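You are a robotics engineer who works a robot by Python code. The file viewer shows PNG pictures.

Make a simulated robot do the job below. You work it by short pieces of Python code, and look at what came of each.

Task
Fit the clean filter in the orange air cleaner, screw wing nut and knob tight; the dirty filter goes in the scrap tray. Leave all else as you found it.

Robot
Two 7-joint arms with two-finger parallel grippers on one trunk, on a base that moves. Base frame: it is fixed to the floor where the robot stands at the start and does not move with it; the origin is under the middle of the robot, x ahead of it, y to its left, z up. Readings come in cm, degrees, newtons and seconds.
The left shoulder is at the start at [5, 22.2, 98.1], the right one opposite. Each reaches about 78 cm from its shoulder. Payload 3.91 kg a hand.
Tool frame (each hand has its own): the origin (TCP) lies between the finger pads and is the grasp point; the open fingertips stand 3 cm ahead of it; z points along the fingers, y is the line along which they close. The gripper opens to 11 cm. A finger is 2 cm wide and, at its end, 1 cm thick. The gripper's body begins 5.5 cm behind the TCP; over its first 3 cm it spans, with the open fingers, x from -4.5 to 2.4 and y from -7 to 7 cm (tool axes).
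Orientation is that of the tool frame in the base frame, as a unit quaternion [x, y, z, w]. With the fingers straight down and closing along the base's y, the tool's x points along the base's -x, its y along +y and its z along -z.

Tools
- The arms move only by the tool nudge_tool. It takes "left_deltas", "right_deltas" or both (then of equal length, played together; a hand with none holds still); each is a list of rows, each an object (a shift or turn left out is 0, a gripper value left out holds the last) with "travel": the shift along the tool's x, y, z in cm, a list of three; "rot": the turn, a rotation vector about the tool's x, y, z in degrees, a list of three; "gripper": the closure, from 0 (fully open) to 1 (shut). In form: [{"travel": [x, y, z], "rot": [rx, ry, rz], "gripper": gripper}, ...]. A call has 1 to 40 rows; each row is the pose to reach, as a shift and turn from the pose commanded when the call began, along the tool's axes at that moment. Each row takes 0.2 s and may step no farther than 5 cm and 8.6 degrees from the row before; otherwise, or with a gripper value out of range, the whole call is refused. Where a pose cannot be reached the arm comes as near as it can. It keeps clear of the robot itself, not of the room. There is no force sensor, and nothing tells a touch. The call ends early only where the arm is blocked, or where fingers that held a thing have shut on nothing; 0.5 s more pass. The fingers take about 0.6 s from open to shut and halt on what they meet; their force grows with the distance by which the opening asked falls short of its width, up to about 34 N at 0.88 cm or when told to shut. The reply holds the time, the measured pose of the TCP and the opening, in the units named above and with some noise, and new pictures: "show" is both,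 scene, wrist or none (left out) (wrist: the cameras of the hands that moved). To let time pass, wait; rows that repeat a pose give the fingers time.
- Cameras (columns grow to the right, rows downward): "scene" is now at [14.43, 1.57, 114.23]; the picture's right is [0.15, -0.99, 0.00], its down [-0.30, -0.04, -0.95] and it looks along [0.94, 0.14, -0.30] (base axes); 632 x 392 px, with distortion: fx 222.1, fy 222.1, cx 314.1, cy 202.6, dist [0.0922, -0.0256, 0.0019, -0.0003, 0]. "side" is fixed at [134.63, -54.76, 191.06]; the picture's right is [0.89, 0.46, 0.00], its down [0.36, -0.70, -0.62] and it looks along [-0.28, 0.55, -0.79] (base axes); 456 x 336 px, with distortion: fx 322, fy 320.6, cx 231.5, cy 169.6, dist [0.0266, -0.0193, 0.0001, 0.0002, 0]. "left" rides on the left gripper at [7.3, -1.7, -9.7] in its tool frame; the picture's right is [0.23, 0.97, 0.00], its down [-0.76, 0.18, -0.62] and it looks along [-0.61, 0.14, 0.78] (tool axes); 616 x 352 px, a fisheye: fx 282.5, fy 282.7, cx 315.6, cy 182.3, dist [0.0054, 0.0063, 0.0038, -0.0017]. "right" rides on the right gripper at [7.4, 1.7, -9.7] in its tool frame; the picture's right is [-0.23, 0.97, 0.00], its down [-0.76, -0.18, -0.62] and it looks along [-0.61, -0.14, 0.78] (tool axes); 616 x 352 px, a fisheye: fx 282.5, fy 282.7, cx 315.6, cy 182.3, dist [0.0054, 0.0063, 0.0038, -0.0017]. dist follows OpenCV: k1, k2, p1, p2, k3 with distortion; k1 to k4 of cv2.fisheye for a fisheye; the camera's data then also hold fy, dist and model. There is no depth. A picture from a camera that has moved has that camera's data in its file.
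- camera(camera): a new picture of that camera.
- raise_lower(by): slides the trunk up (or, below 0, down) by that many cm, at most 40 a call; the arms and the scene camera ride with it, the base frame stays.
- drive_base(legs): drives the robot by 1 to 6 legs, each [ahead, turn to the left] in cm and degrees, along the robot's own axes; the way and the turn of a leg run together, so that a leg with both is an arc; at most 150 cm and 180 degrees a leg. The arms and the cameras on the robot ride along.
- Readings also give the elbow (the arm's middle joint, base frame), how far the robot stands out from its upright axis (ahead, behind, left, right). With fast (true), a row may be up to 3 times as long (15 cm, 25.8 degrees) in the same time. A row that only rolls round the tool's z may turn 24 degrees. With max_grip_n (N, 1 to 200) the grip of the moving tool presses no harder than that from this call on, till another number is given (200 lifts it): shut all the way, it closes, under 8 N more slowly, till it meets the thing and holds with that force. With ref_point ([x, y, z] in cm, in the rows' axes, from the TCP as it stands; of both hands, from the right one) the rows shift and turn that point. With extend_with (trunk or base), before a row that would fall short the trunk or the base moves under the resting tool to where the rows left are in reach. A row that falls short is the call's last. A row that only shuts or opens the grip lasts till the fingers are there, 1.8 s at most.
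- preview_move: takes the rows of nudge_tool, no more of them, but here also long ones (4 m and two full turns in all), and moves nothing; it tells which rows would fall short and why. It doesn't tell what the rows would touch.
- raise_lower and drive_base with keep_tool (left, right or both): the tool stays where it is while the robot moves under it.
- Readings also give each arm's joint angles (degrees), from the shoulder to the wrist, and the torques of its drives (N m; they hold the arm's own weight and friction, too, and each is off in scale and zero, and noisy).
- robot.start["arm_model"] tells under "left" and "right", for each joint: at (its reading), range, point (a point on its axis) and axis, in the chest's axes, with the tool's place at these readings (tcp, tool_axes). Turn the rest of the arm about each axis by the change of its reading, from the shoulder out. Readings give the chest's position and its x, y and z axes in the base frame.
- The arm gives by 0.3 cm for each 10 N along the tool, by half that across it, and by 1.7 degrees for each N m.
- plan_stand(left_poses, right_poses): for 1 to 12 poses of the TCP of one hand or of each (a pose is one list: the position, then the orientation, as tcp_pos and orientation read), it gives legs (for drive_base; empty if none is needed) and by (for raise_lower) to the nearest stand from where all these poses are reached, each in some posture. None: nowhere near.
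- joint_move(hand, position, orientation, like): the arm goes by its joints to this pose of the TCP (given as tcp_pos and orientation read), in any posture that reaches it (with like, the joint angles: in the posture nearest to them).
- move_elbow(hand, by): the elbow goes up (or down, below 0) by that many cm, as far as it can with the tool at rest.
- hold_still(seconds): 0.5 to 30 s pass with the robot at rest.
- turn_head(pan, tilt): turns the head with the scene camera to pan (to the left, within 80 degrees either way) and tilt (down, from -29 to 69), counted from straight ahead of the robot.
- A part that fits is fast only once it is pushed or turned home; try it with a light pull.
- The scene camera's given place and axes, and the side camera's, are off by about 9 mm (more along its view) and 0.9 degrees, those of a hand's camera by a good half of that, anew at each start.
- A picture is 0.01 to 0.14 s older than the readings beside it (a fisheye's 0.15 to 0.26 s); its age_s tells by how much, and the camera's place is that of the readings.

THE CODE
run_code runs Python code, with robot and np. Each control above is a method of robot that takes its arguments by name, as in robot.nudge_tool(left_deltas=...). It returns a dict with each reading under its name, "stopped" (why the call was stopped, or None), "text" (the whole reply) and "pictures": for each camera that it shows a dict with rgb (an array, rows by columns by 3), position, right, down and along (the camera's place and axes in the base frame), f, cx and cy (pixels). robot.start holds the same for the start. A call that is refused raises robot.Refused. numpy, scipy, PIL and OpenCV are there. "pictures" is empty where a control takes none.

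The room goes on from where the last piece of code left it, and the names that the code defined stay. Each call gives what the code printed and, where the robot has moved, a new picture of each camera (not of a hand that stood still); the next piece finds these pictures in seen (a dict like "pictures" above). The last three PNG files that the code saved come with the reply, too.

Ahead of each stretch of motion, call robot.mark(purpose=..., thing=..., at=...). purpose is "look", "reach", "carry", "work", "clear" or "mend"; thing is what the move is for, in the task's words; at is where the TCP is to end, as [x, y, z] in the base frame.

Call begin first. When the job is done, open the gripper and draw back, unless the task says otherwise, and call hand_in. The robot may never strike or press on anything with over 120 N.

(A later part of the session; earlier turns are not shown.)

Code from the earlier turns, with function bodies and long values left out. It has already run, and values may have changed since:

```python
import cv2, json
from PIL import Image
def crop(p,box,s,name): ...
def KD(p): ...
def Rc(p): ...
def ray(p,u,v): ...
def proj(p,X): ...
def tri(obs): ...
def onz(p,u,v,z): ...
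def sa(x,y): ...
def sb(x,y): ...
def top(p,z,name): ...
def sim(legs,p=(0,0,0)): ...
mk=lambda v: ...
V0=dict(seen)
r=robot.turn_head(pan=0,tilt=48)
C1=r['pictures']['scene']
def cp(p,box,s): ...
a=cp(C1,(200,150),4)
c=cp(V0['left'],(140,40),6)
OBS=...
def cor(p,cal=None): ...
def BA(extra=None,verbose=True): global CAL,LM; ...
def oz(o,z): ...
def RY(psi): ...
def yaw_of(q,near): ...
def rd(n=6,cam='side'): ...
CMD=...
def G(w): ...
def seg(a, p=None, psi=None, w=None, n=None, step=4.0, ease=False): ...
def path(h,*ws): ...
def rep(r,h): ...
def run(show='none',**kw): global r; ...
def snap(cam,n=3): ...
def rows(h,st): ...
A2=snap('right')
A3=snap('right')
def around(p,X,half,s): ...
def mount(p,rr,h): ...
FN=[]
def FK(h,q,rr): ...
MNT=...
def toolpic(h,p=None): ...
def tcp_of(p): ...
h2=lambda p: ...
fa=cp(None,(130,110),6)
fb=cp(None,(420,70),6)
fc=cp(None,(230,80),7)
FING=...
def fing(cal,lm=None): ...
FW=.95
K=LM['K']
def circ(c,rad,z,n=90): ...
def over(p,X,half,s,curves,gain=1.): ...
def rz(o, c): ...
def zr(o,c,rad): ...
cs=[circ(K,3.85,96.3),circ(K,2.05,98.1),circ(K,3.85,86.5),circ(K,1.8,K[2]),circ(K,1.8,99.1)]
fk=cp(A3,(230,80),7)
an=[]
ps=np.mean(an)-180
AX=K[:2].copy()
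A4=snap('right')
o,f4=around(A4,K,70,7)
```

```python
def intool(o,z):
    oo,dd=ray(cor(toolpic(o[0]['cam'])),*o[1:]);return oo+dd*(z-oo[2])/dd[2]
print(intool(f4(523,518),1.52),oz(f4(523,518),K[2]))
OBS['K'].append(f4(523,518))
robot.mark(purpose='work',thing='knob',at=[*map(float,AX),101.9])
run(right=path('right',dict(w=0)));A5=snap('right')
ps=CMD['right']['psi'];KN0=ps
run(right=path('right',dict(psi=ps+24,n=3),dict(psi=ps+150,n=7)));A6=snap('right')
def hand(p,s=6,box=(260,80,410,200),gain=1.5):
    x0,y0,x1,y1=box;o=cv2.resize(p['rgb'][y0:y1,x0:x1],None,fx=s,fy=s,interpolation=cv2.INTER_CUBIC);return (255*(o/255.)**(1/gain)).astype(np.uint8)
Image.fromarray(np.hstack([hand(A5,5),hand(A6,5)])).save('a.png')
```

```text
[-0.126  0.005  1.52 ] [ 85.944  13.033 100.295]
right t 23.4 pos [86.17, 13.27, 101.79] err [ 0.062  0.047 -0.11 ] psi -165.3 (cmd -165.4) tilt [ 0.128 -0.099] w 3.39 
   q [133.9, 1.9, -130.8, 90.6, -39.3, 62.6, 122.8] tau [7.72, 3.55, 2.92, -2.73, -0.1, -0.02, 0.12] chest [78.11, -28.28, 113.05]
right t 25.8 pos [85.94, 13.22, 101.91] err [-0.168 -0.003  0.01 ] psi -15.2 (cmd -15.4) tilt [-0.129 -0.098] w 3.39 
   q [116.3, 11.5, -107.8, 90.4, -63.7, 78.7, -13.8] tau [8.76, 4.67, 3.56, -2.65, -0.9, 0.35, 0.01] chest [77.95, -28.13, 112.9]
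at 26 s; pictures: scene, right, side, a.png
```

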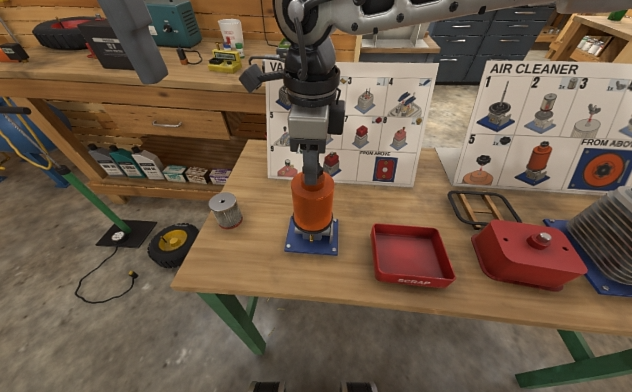

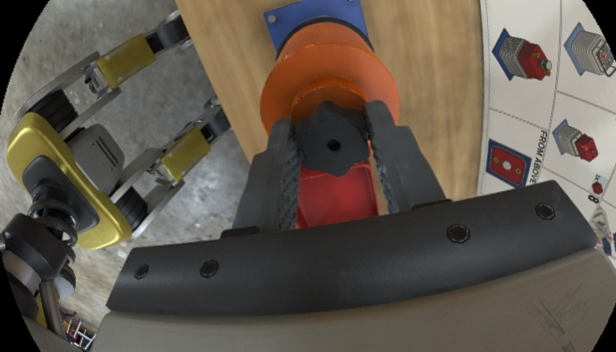

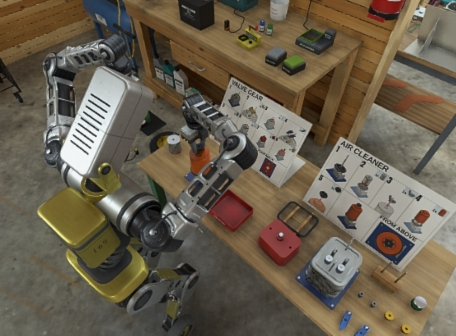

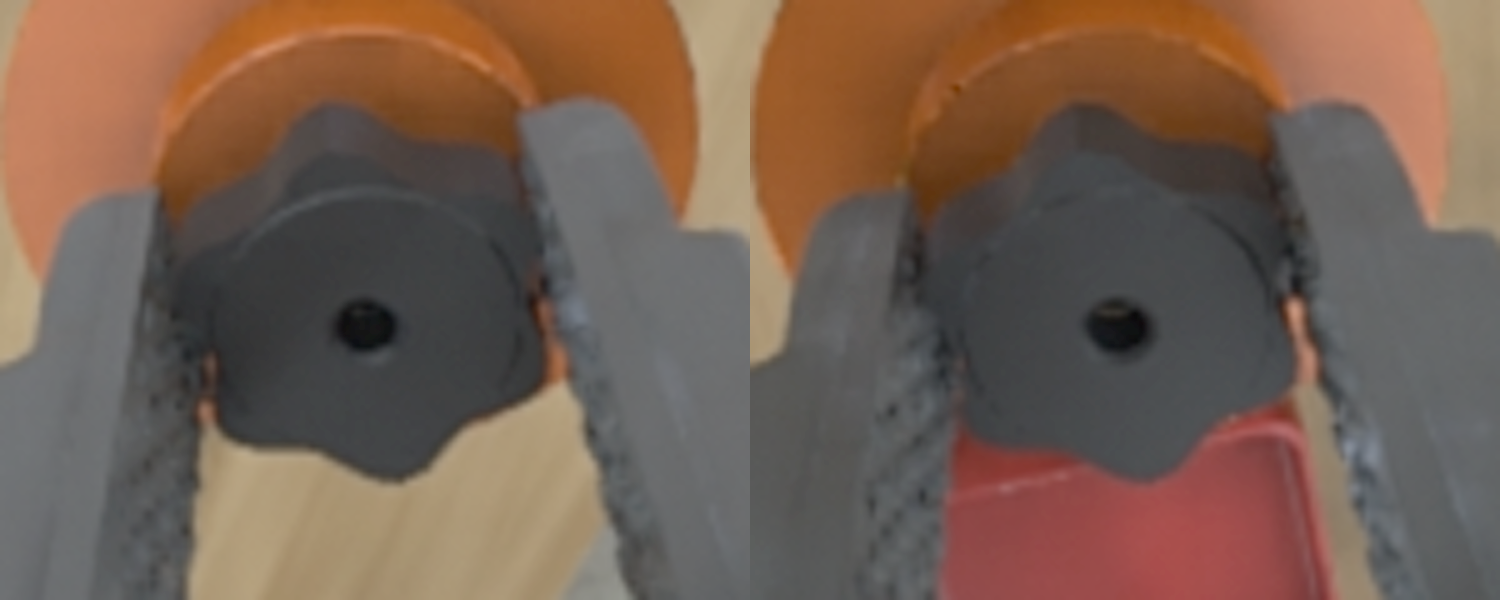

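```python
def screw(h,dpsi,dz,step=22.,xy=None):
    c=CMD[h];n=int(np.ceil(abs(dpsi)/step));p1=c['p']+[0,0,dz]
    if xy is not None: p1[:2]=xy
    return [(c['p']+(p1-c['p'])*t,c['psi']+dpsi*t,c['g']) for t in np.arange(1,n+1)/n]
st=screw('right',150,.2)
print(robot.preview_move(right_deltas=rows('right',st))['text'])
try: run(right=st)
except robot.Refused as e:
    print('refused',e);run(right=st,fast=True)
A7=snap('right')
Image.fromarray(np.hstack([hand(A5,5,(260,65,410,200)),hand(A7,5,(260,65,410,200))])).save('a.png')
print(r["right joints allow a turn about the tool's z of"])
```

```text
every row is in reach
right t 27.6 pos [86.07, 13.07, 101.85] err [-0.038 -0.153 -0.25 ] psi 134.8 (cmd 134.6) tilt [ 0.362 -0.026] w 3.39 
   q [104.8, 13.8, -93.6, 90.7, -75.7, 90.1, -159.6] tau [9.62, 4.08, 5.32, -2.73, -1.29, -0.06, 0.03] chest [78.07, -28.21, 113.01]
[360.0, -10.0]
at 28 s; pictures: scene, right, side, a.png
```

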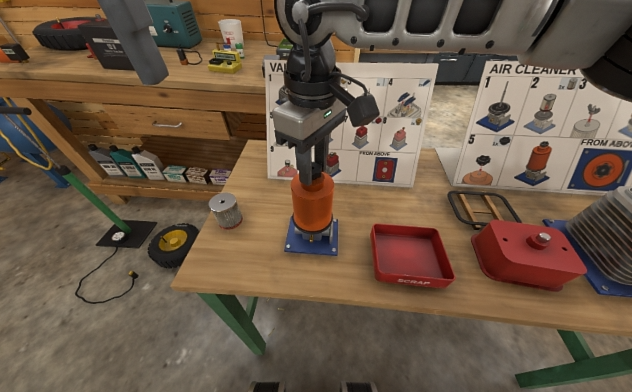

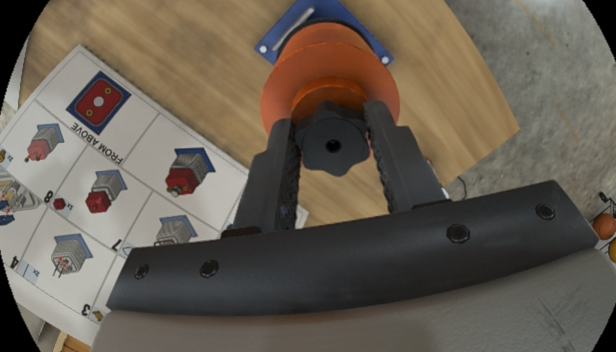

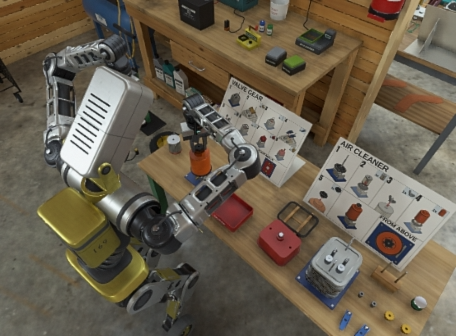

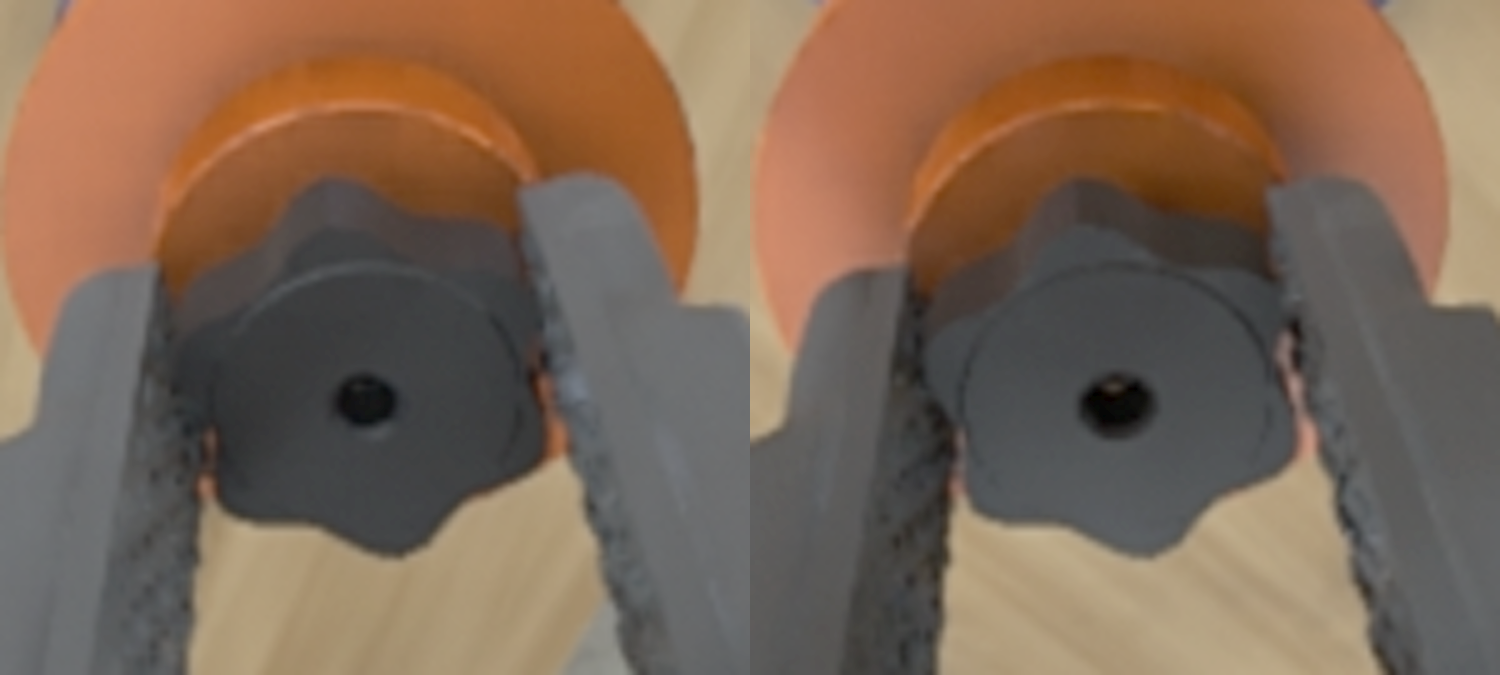

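```python
AX=np.array([86.03,13.19])
def stroke(h,psi0,psi1,z0,z1,wopen,xy=None,step=22.):
    c=CMD[h];xy=AX if xy is None else xy;p0=np.array([*xy,z0]);p1=np.array([*xy,z1]);g=G(wopen)
    st=[(c['p'],c['psi'],g)];n=int(np.ceil(abs(psi0-c['psi'])/23.5))
    st+=[(c['p']+(p0-c['p'])*t,c['psi']+(psi0-c['psi'])*t,g) for t in np.arange(1,n+1)/n]
    st+=[(p0,psi0,1.)];n=int(np.ceil(abs(psi1-psi0)/step))
    st2=[(p0+(p1-p0)*t,psi0+(psi1-psi0)*t,1.) for t in np.arange(1,n+1)/n]
    return st,st2
s1,s2=stroke('right',KN0,KN0+300,101.95,102.25,4.7)
print(robot.preview_move(right_deltas=rows('right',s1+s2))['text'])
run(right=s1);B0=snap('right');run(right=s2);B1=snap('right');KT=600
BX=(260,65,410,200)
Image.fromarray(np.hstack([hand(B0,5,BX),hand(B1,5,BX)])).save('a.png')
```

```text
every row is in reach
right t 31.8 pos [86.13, 13.22, 101.86] err [ 0.1   0.03 -0.09] psi -165.4 (cmd -165.4) tilt [0. 0.] w 3.39 
   q [132.9, 2.5, -129.6, 90.5, -40.7, 63.5, 123.9] tau [7.56, 3.67, 3.38, -2.6, -0.02, 0.02, 0.02] chest [78.05, -28.26, 113.06]
right t 35.0 pos [86.08, 13.03, 101.91] err [ 0.05 -0.16 -0.34] psi 134.6 (cmd 134.6) tilt [-0.044 -0.106] w 3.39 
   q [104.4, 13.9, -92.9, 90.6, -75.8, 90.5, -159.5] tau [10.03, 3.15, 5.62, -2.13, -0.96, -0.01, 0.04] chest [78.09, -28.23, 112.88]
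at 35 s; pictures: scene, side, a.png
```

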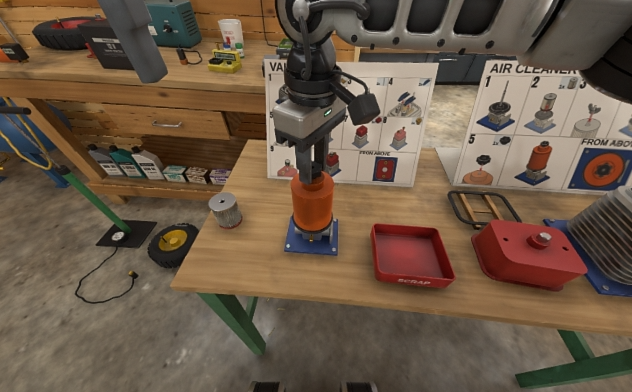

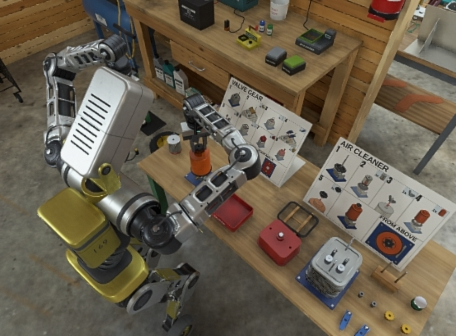

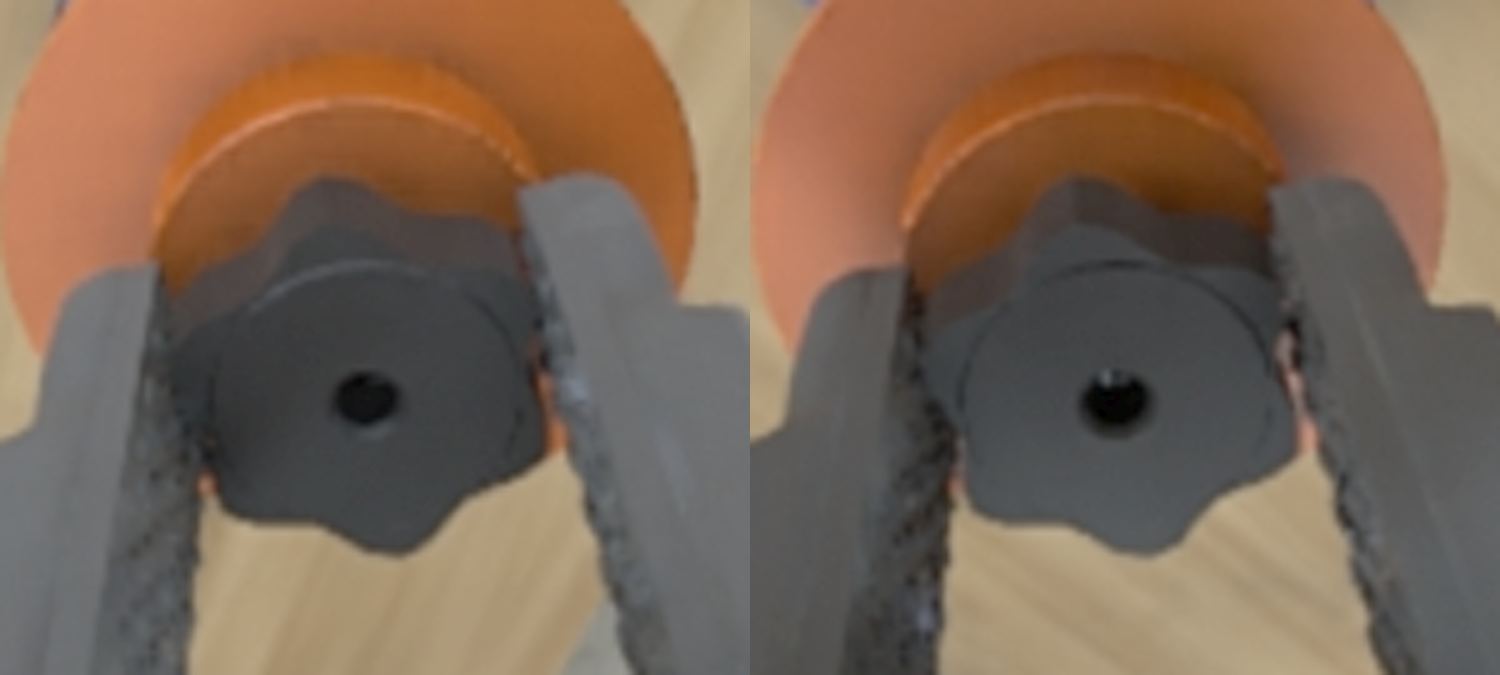

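```python
def brief(h='right'): return np.array(r[h+'_tcp_pos'])-CMD[h]['p']
z0=101.95
for i in range(3):
    z0+=.067
    s1,s2=stroke('right',KN0,KN0+300,z0,z0+.3,4.7)
    run(right=s1);za=r['right_tcp_pos'][2]
    if r['stopped'] or abs(r['right_grip_width']-3.39)>.15: break
    B0=snap('right',1);run(right=s2);B1=snap('right',1);KT+=300
    print('>>',KT,'rise',r['right_tcp_pos'][2]-za)
    if r['stopped'] or r['right_tcp_pos'][2]-za>.2: break
Image.fromarray(np.hstack([hand(B0,5,BX),hand(B1,5,BX)])).save('a.png')
```

```text
right t 39.2 pos [86.14, 13.18, 102.0] err [ 0.11  -0.01  -0.017] psi -165.6 (cmd -165.4) tilt [0. 0.] w 3.39 
   q [132.8, 2.9, -128.9, 90.5, -41.4, 63.9, 124.4] tau [7.51, 3.11, 3.37, -3.14, -0.05, 0.08, 0.05] chest [78.1, -28.19, 112.9]
right t 42.5 pos [86.16, 13.09, 102.01] err [ 0.13  -0.1   -0.307] psi 134.7 (cmd 134.6) tilt [-0.027 -0.361] w 3.39 
   q [103.9, 13.9, -92.2, 90.5, -76.3, 91.2, -159.4] tau [9.7, 3.16, 5.56, -2.06, -0.79, -0.08, 0.04] chest [78.06, -28.32, 113.14]
>> 900 rise 0.010000000000005116
right t 46.8 pos [86.13, 13.05, 102.02] err [ 0.1   -0.14  -0.064] psi -165.5 (cmd -165.4) tilt [ 0.469 -0.056] w 3.39 
   q [131.8, 3.4, -127.7, 90.4, -43.0, 64.9, 125.5] tau [7.75, 3.45, 3.35, -2.99, -0.11, 0.02, 0.06] chest [78.06, -28.29, 113.13]
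right t 50.1 pos [86.12, 13.07, 102.06] err [ 0.09  -0.12  -0.324] psi 135.0 (cmd 134.6) tilt [-0.044 -0.106] w 3.39 
   q [103.8, 14.0, -91.9, 90.7, -76.5, 91.3, -159.6] tau [10.38, 3.93, 5.83, -1.63, -0.76, 0.26, 0.04] chest [78.03, -28.27, 113.11]
>> 1200 rise 0.04000000000000625
right t 54.2 pos [86.18, 13.23, 101.94] err [ 0.15   0.04  -0.211] psi -165.6 (cmd -165.4) tilt [ 0.014 -0.114] w 3.39 
   q [131.7, 3.8, -127.6, 90.5, -43.1, 64.8, 125.5] tau [7.79, 3.25, 3.23, -2.76, -0.07, 0.03, 0.07] chest [78.06, -28.3, 113.14]
right t 57.5 pos [86.14, 13.11, 102.41] err [ 0.11  -0.08  -0.041] psi 134.6 (cmd 134.6) tilt [ 0.017 -0.256] w 3.39 
   q [103.7, 13.8, -91.3, 90.1, -76.5, 92.1, -159.5] tau [8.88, 2.01, 4.53, -1.93, -0.73, -0.12, 0.06] chest [78.06, -28.21, 112.95]
>> 1500 rise 0.46999999999999886
at 57 s; pictures: scene, right, side, a.png
```

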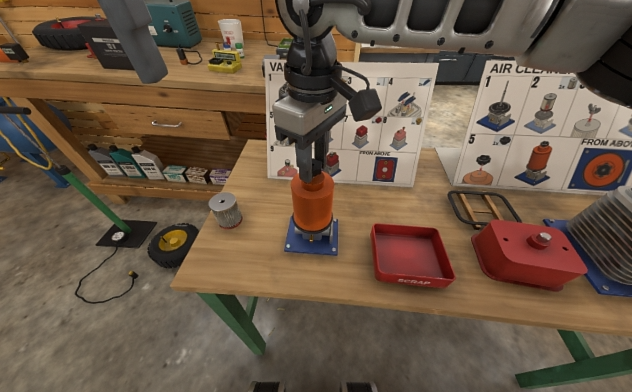

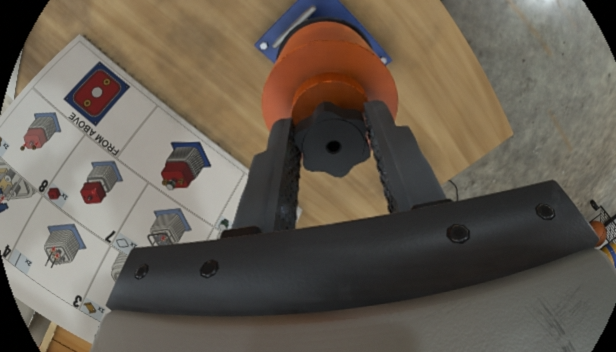

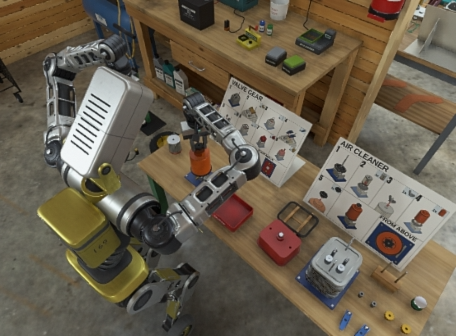

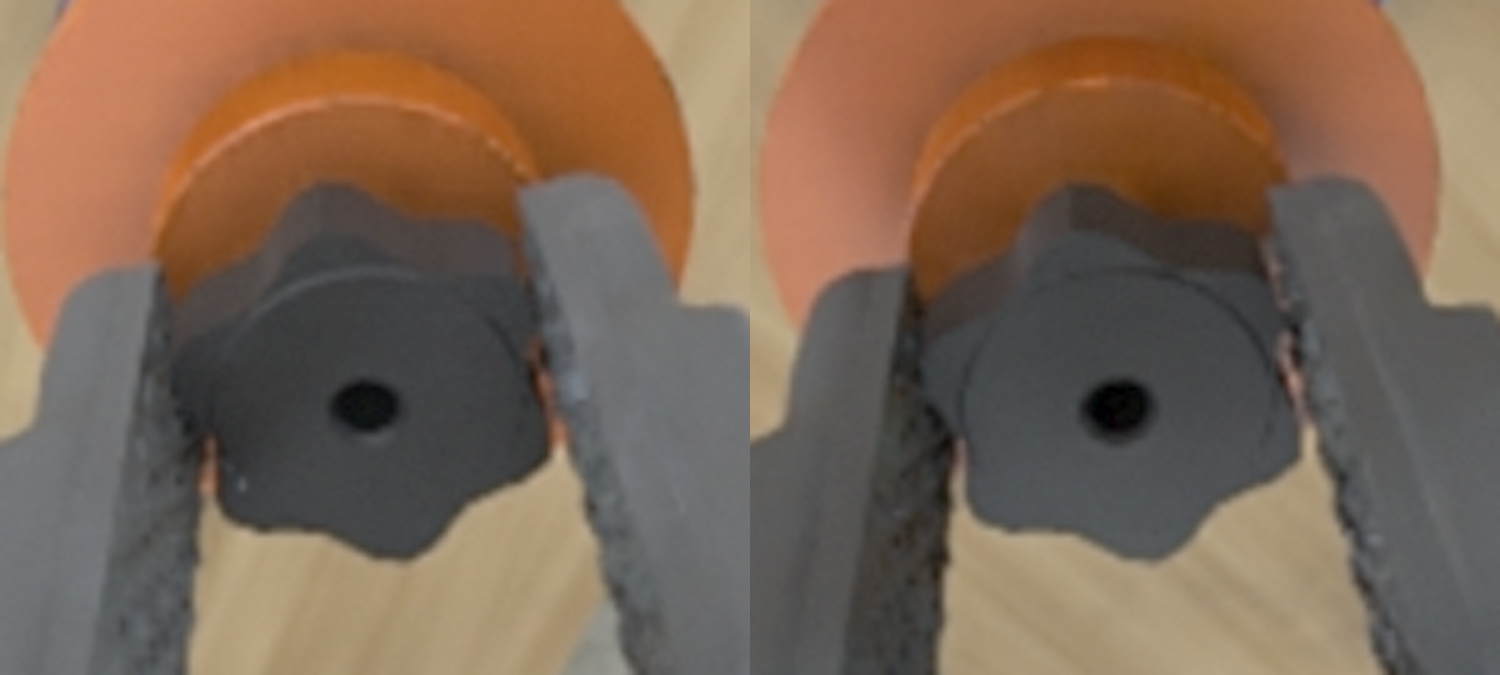

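```python
KP=np.array([101,18.5])
robot.mark(purpose='carry',thing='knob',at=[101,18.5,83.2])
run(right=path('right',dict(p=[*AX,103.0],n=2),dict(p=[*AX,105.5],n=3)));B2=snap('right');C2=snap('scene')
Image.fromarray(hand(B2,6,(250,10,420,190))).save('a.png')
crop(C2,(280,125,350,215),10,'b.png')
OBS['TC']=[(V0['left'],374.5,57),h2(A2)(283,212),h2(A3)(697,433),(C1,171,286)]
print(tri([(cor(p),u,v) for p,u,v in OBS['TC']]))
Fc=LM['F'];print('filter r',rz(c(953,610),Fc),rz(c(1145,610),Fc),'bottom',zr(c(1055,431),Fc,2.9),zr(a(115,317),Fc,2.9),zr(sb(305,818),Fc,2.9))
```

```text
right t 58.9 pos [85.88, 13.2, 105.38] err [-0.15  0.01 -0.12] psi 134.7 (cmd 134.6) tilt [ 0.167 -0.194] w 3.39 
   q [107.1, 13.1, -90.1, 88.1, -73.5, 94.5, -160.1] tau [8.51, 1.54, 4.63, -0.85, -0.1, -0.04, 0.09] chest [78.02, -28.21, 113.02]
(array([56.648,  7.312, 79.761]), [0.14, 0.16, 0.25, 0.07])
filter r (np.float64(2.8198828083958545), np.float64(87.56094684336071)) (np.float64(2.8450970107588742), np.float64(87.44161673208265)) bottom 80.37920325757 80.18416051189585 80.15659601439303
at 59 s; pictures: scene, right, side, a.png, b.png
```

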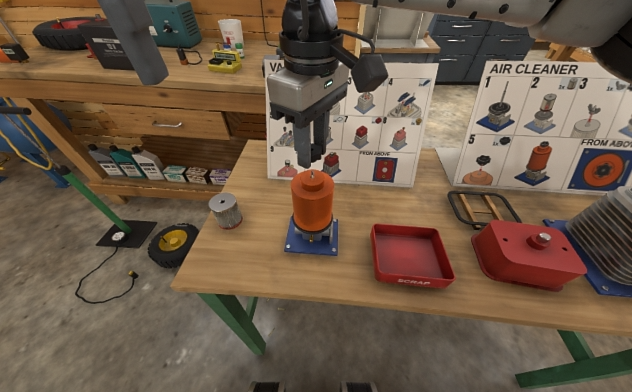

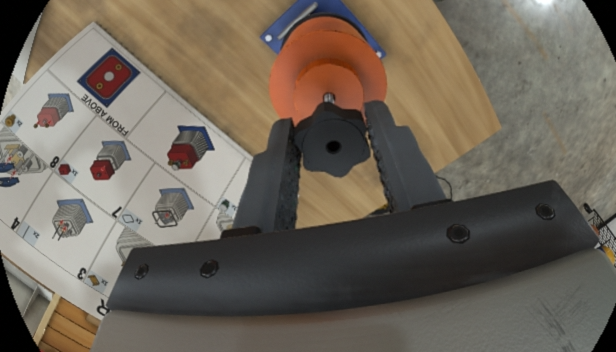

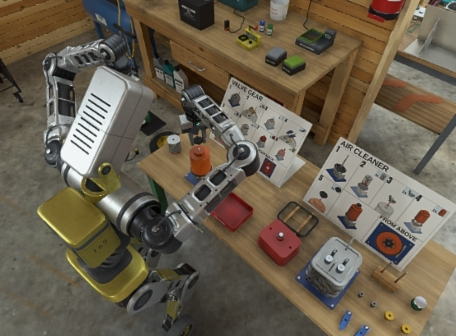

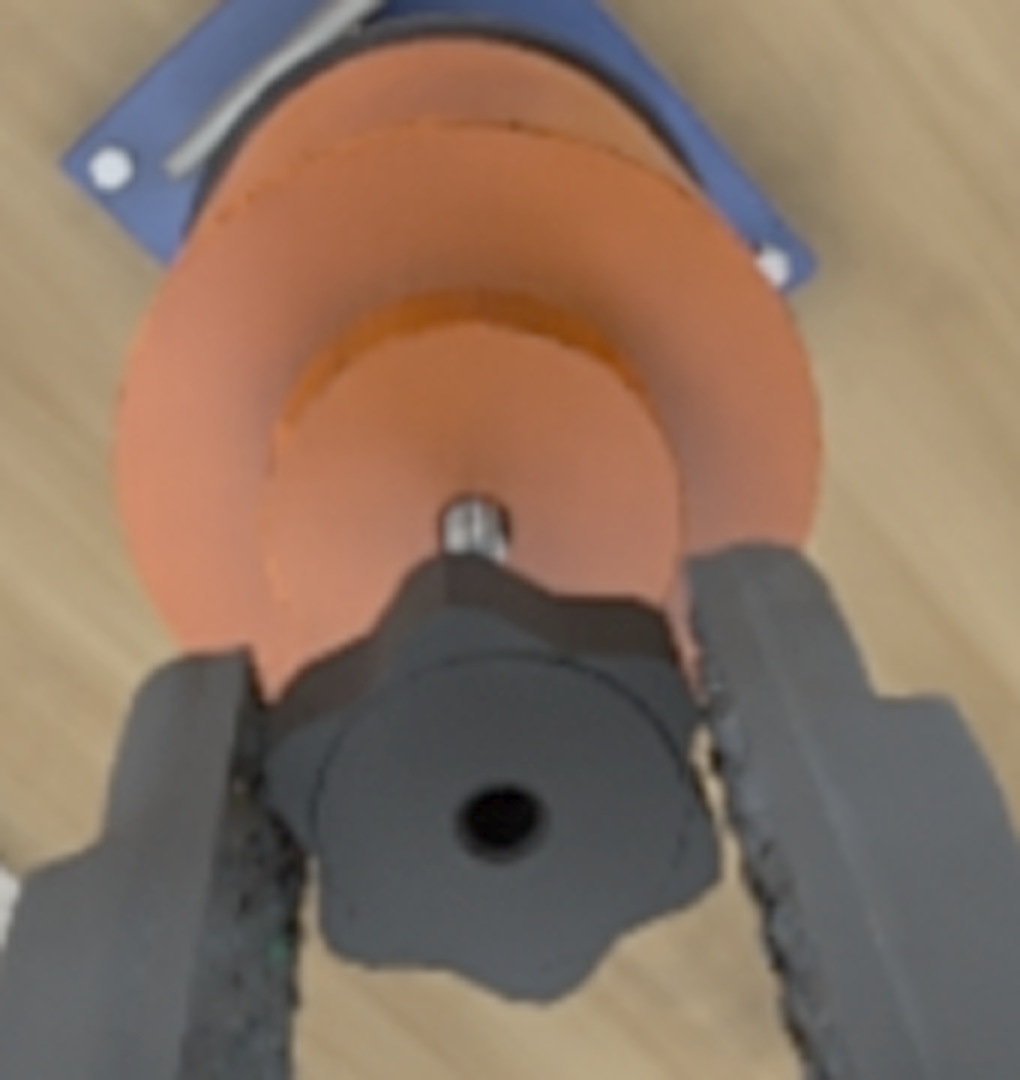

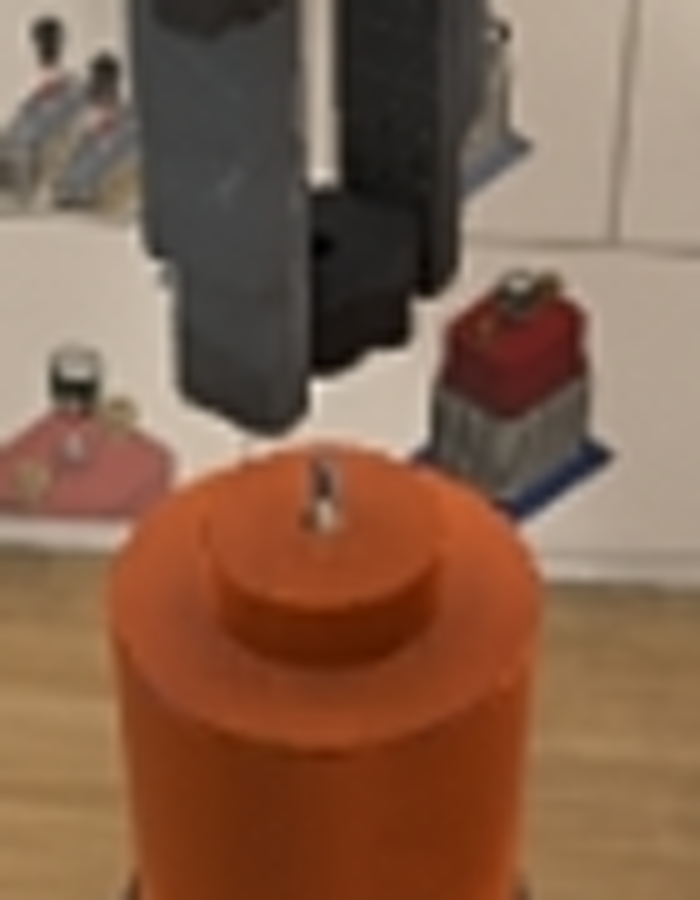

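```python
from scipy.interpolate import PchipInterpolator
def curve(h,pts,psi=None,w=None,n=None,step=3.,pf=(0,1),wf=(0,1)):
    c=CMD[h];Pn=np.vstack([c['p'],np.array(pts,float)]);s=np.r_[0,np.cumsum(np.linalg.norm(np.diff(Pn,axis=0),axis=1))]
    f=PchipInterpolator(s,Pn);psi=c['psi'] if psi is None else psi;g=c['g'] if w is None else G(w)
    n=max(n or 1,int(np.ceil(s[-1]/step)),int(np.ceil(abs(psi-c['psi'])/8.4/(pf[1]-pf[0]))));out=[]
    for t in np.arange(1,n+1)/n:
        e=.4*t+.6*(1-np.cos(np.pi*t))/2;cl=lambda fr:np.clip((t-fr[0])/(fr[1]-fr[0]),0,1)
        out.append((f(e*s[-1]),c['psi']+(psi-c['psi'])*cl(pf),c['g']+(g-c['g'])*cl(wf)))
    return out
sr=curve('right',[[93,15.5,105.5],[100,18.2,97],[*KP,89],[*KP,84.0]],psi=78,n=14)
sl=curve('left',[[78,10,111]],psi=79,n=14)
print(robot.preview_move(right_deltas=rows('right',sr),left_deltas=rows('left',sl))['text'])
run(right=sr,left=sl);B3=snap('right');L1=snap('left')
run(right=path('right',dict(p=[*KP,83.1],n=3)));B4=snap('right')
Image.fromarray(np.hstack([hand(B3,5,BX),hand(B4,5,BX)])).save('a.png');crop(L1,(0,0,616,352),2,'b.png')
```

```text
every row is in reach
left t 62.3 pos [78.22, 10.02, 110.85] err [ 0.22  0.02 -0.15] psi 79.0 (cmd 79.0) tilt [0. 0.] w 11.01 
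   q [118.8, 28.1, -91.8, 103.2, -62.5, 95.5, -103.9] tau [11.05, 0.54, 5.26, -1.66, 0.01, -0.07, 0.09] chest [78.02, -28.22, 113.07]
right t 62.3 pos [101.17, 18.53, 84.15] err [0.17 0.03 0.15] psi 77.9 (cmd 78.0) tilt [0.356 0.288] w 3.39 
   q [87.2, 27.9, -105.2, 81.1, -90.4, 73.4, -125.4] tau [9.15, 1.11, 4.74, -0.39, -0.02, 0.03, 0.05] chest [78.02, -28.22, 113.07]
right t 63.3 pos [101.04, 18.54, 83.25] err [0.04 0.04 0.15] psi 77.8 (cmd 78.0) tilt [0.25  0.055] w 3.39 
   q [86.3, 27.6, -105.4, 80.2, -90.7, 72.7, -125.9] tau [7.88, 0.6, 3.79, -0.27, -0.14, -0.16, 0.08] chest [78.08, -28.22, 113.01]
at 63 s; pictures: scene, right, left, side, a.png, b.png
```

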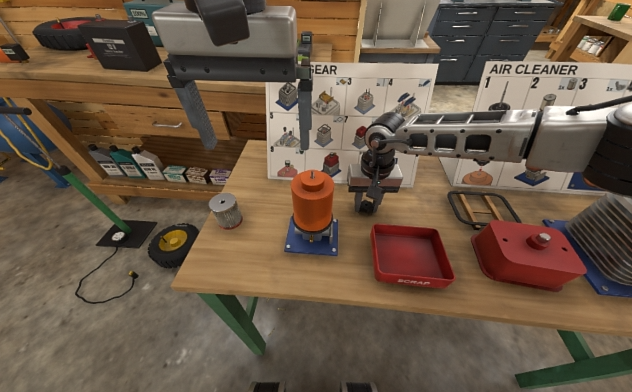

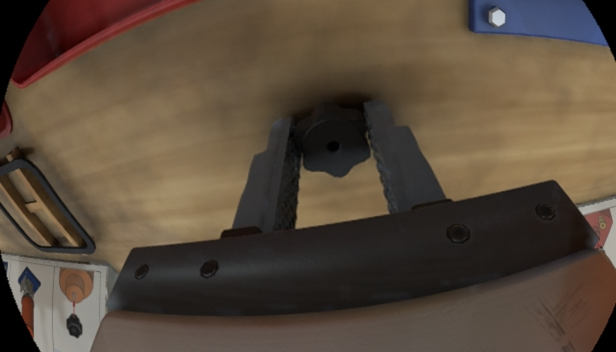

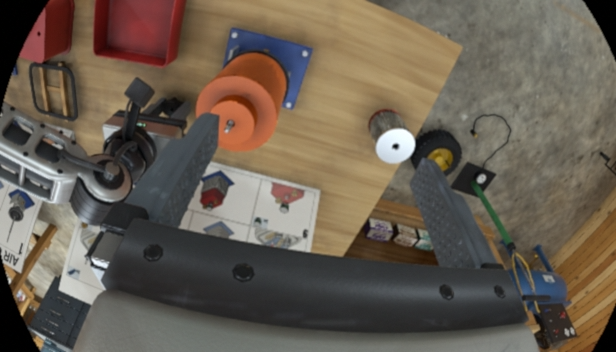

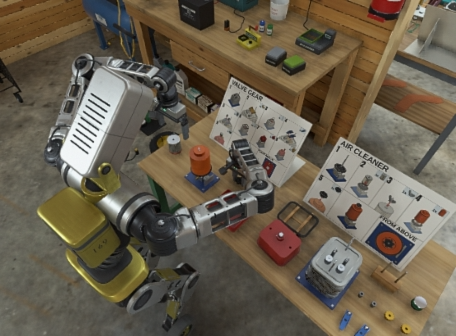

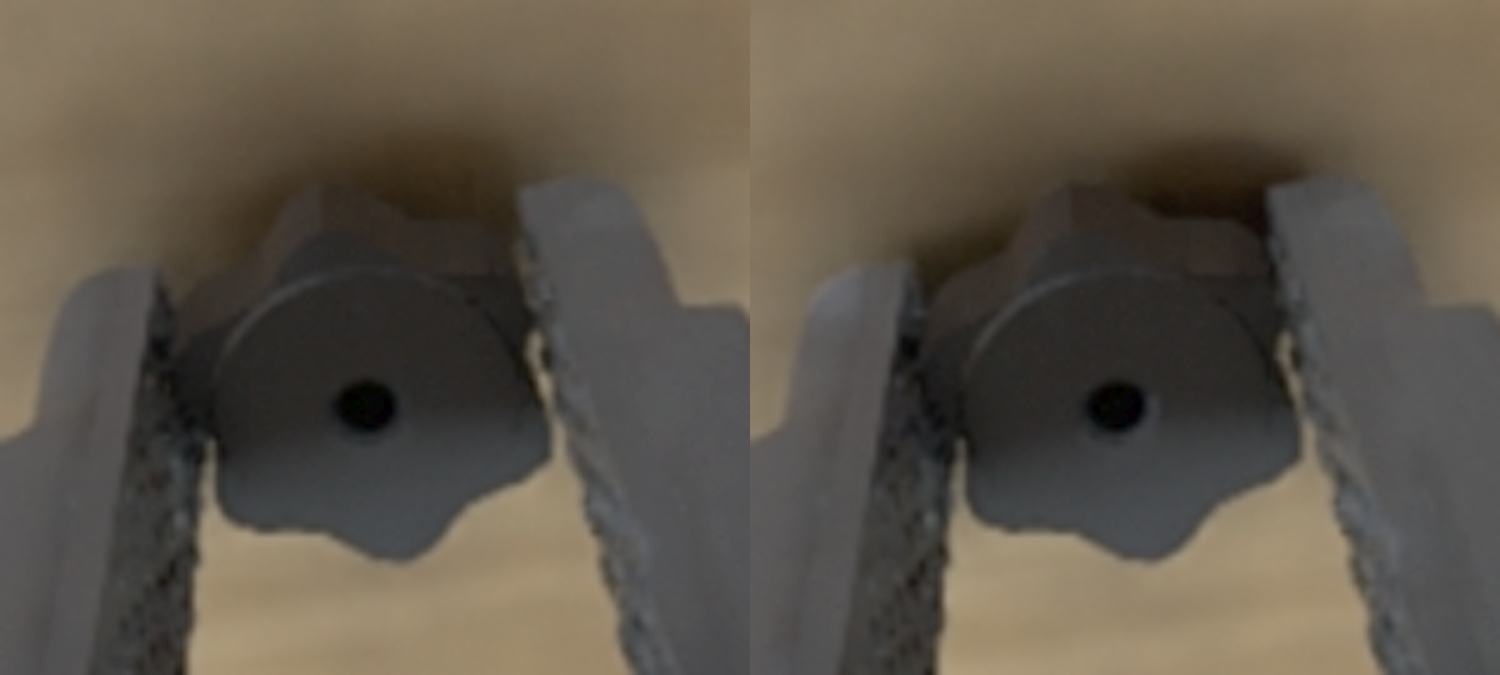

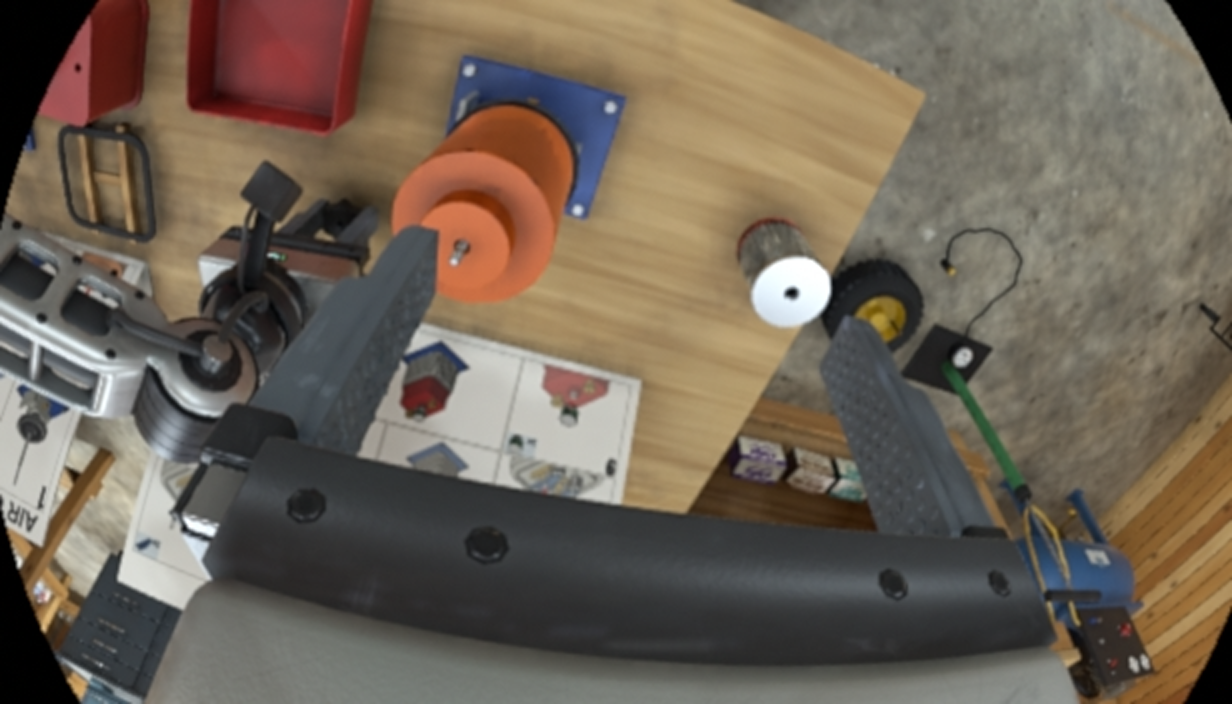

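```python
robot.mark(purpose='clear',thing='knob',at=[106,13,104])
run(right=path('right',dict(w=5.0)));B5=snap('right')
Image.fromarray(np.hstack([hand(B4,5,BX),hand(B5,5,BX)])).save('a.png')
crop(L1,(180,20,330,170),7,'b.png');crop(L1,(360,10,480,200),6,'c.png')
```

```text
right t 63.9 pos [101.08, 18.46, 83.02] err [ 0.08 -0.04 -0.08] psi 77.8 (cmd 78.0) tilt [0.25  0.055] w 4.99 
   q [86.1, 27.5, -105.4, 80.2, -90.8, 72.6, -125.9] tau [9.28, 0.26, 4.7, -0.24, -0.14, -0.09, 0.12] chest [78.09, -28.19, 112.99]
at 64 s; pictures: scene, right, side, a.png, b.png, c.png
```

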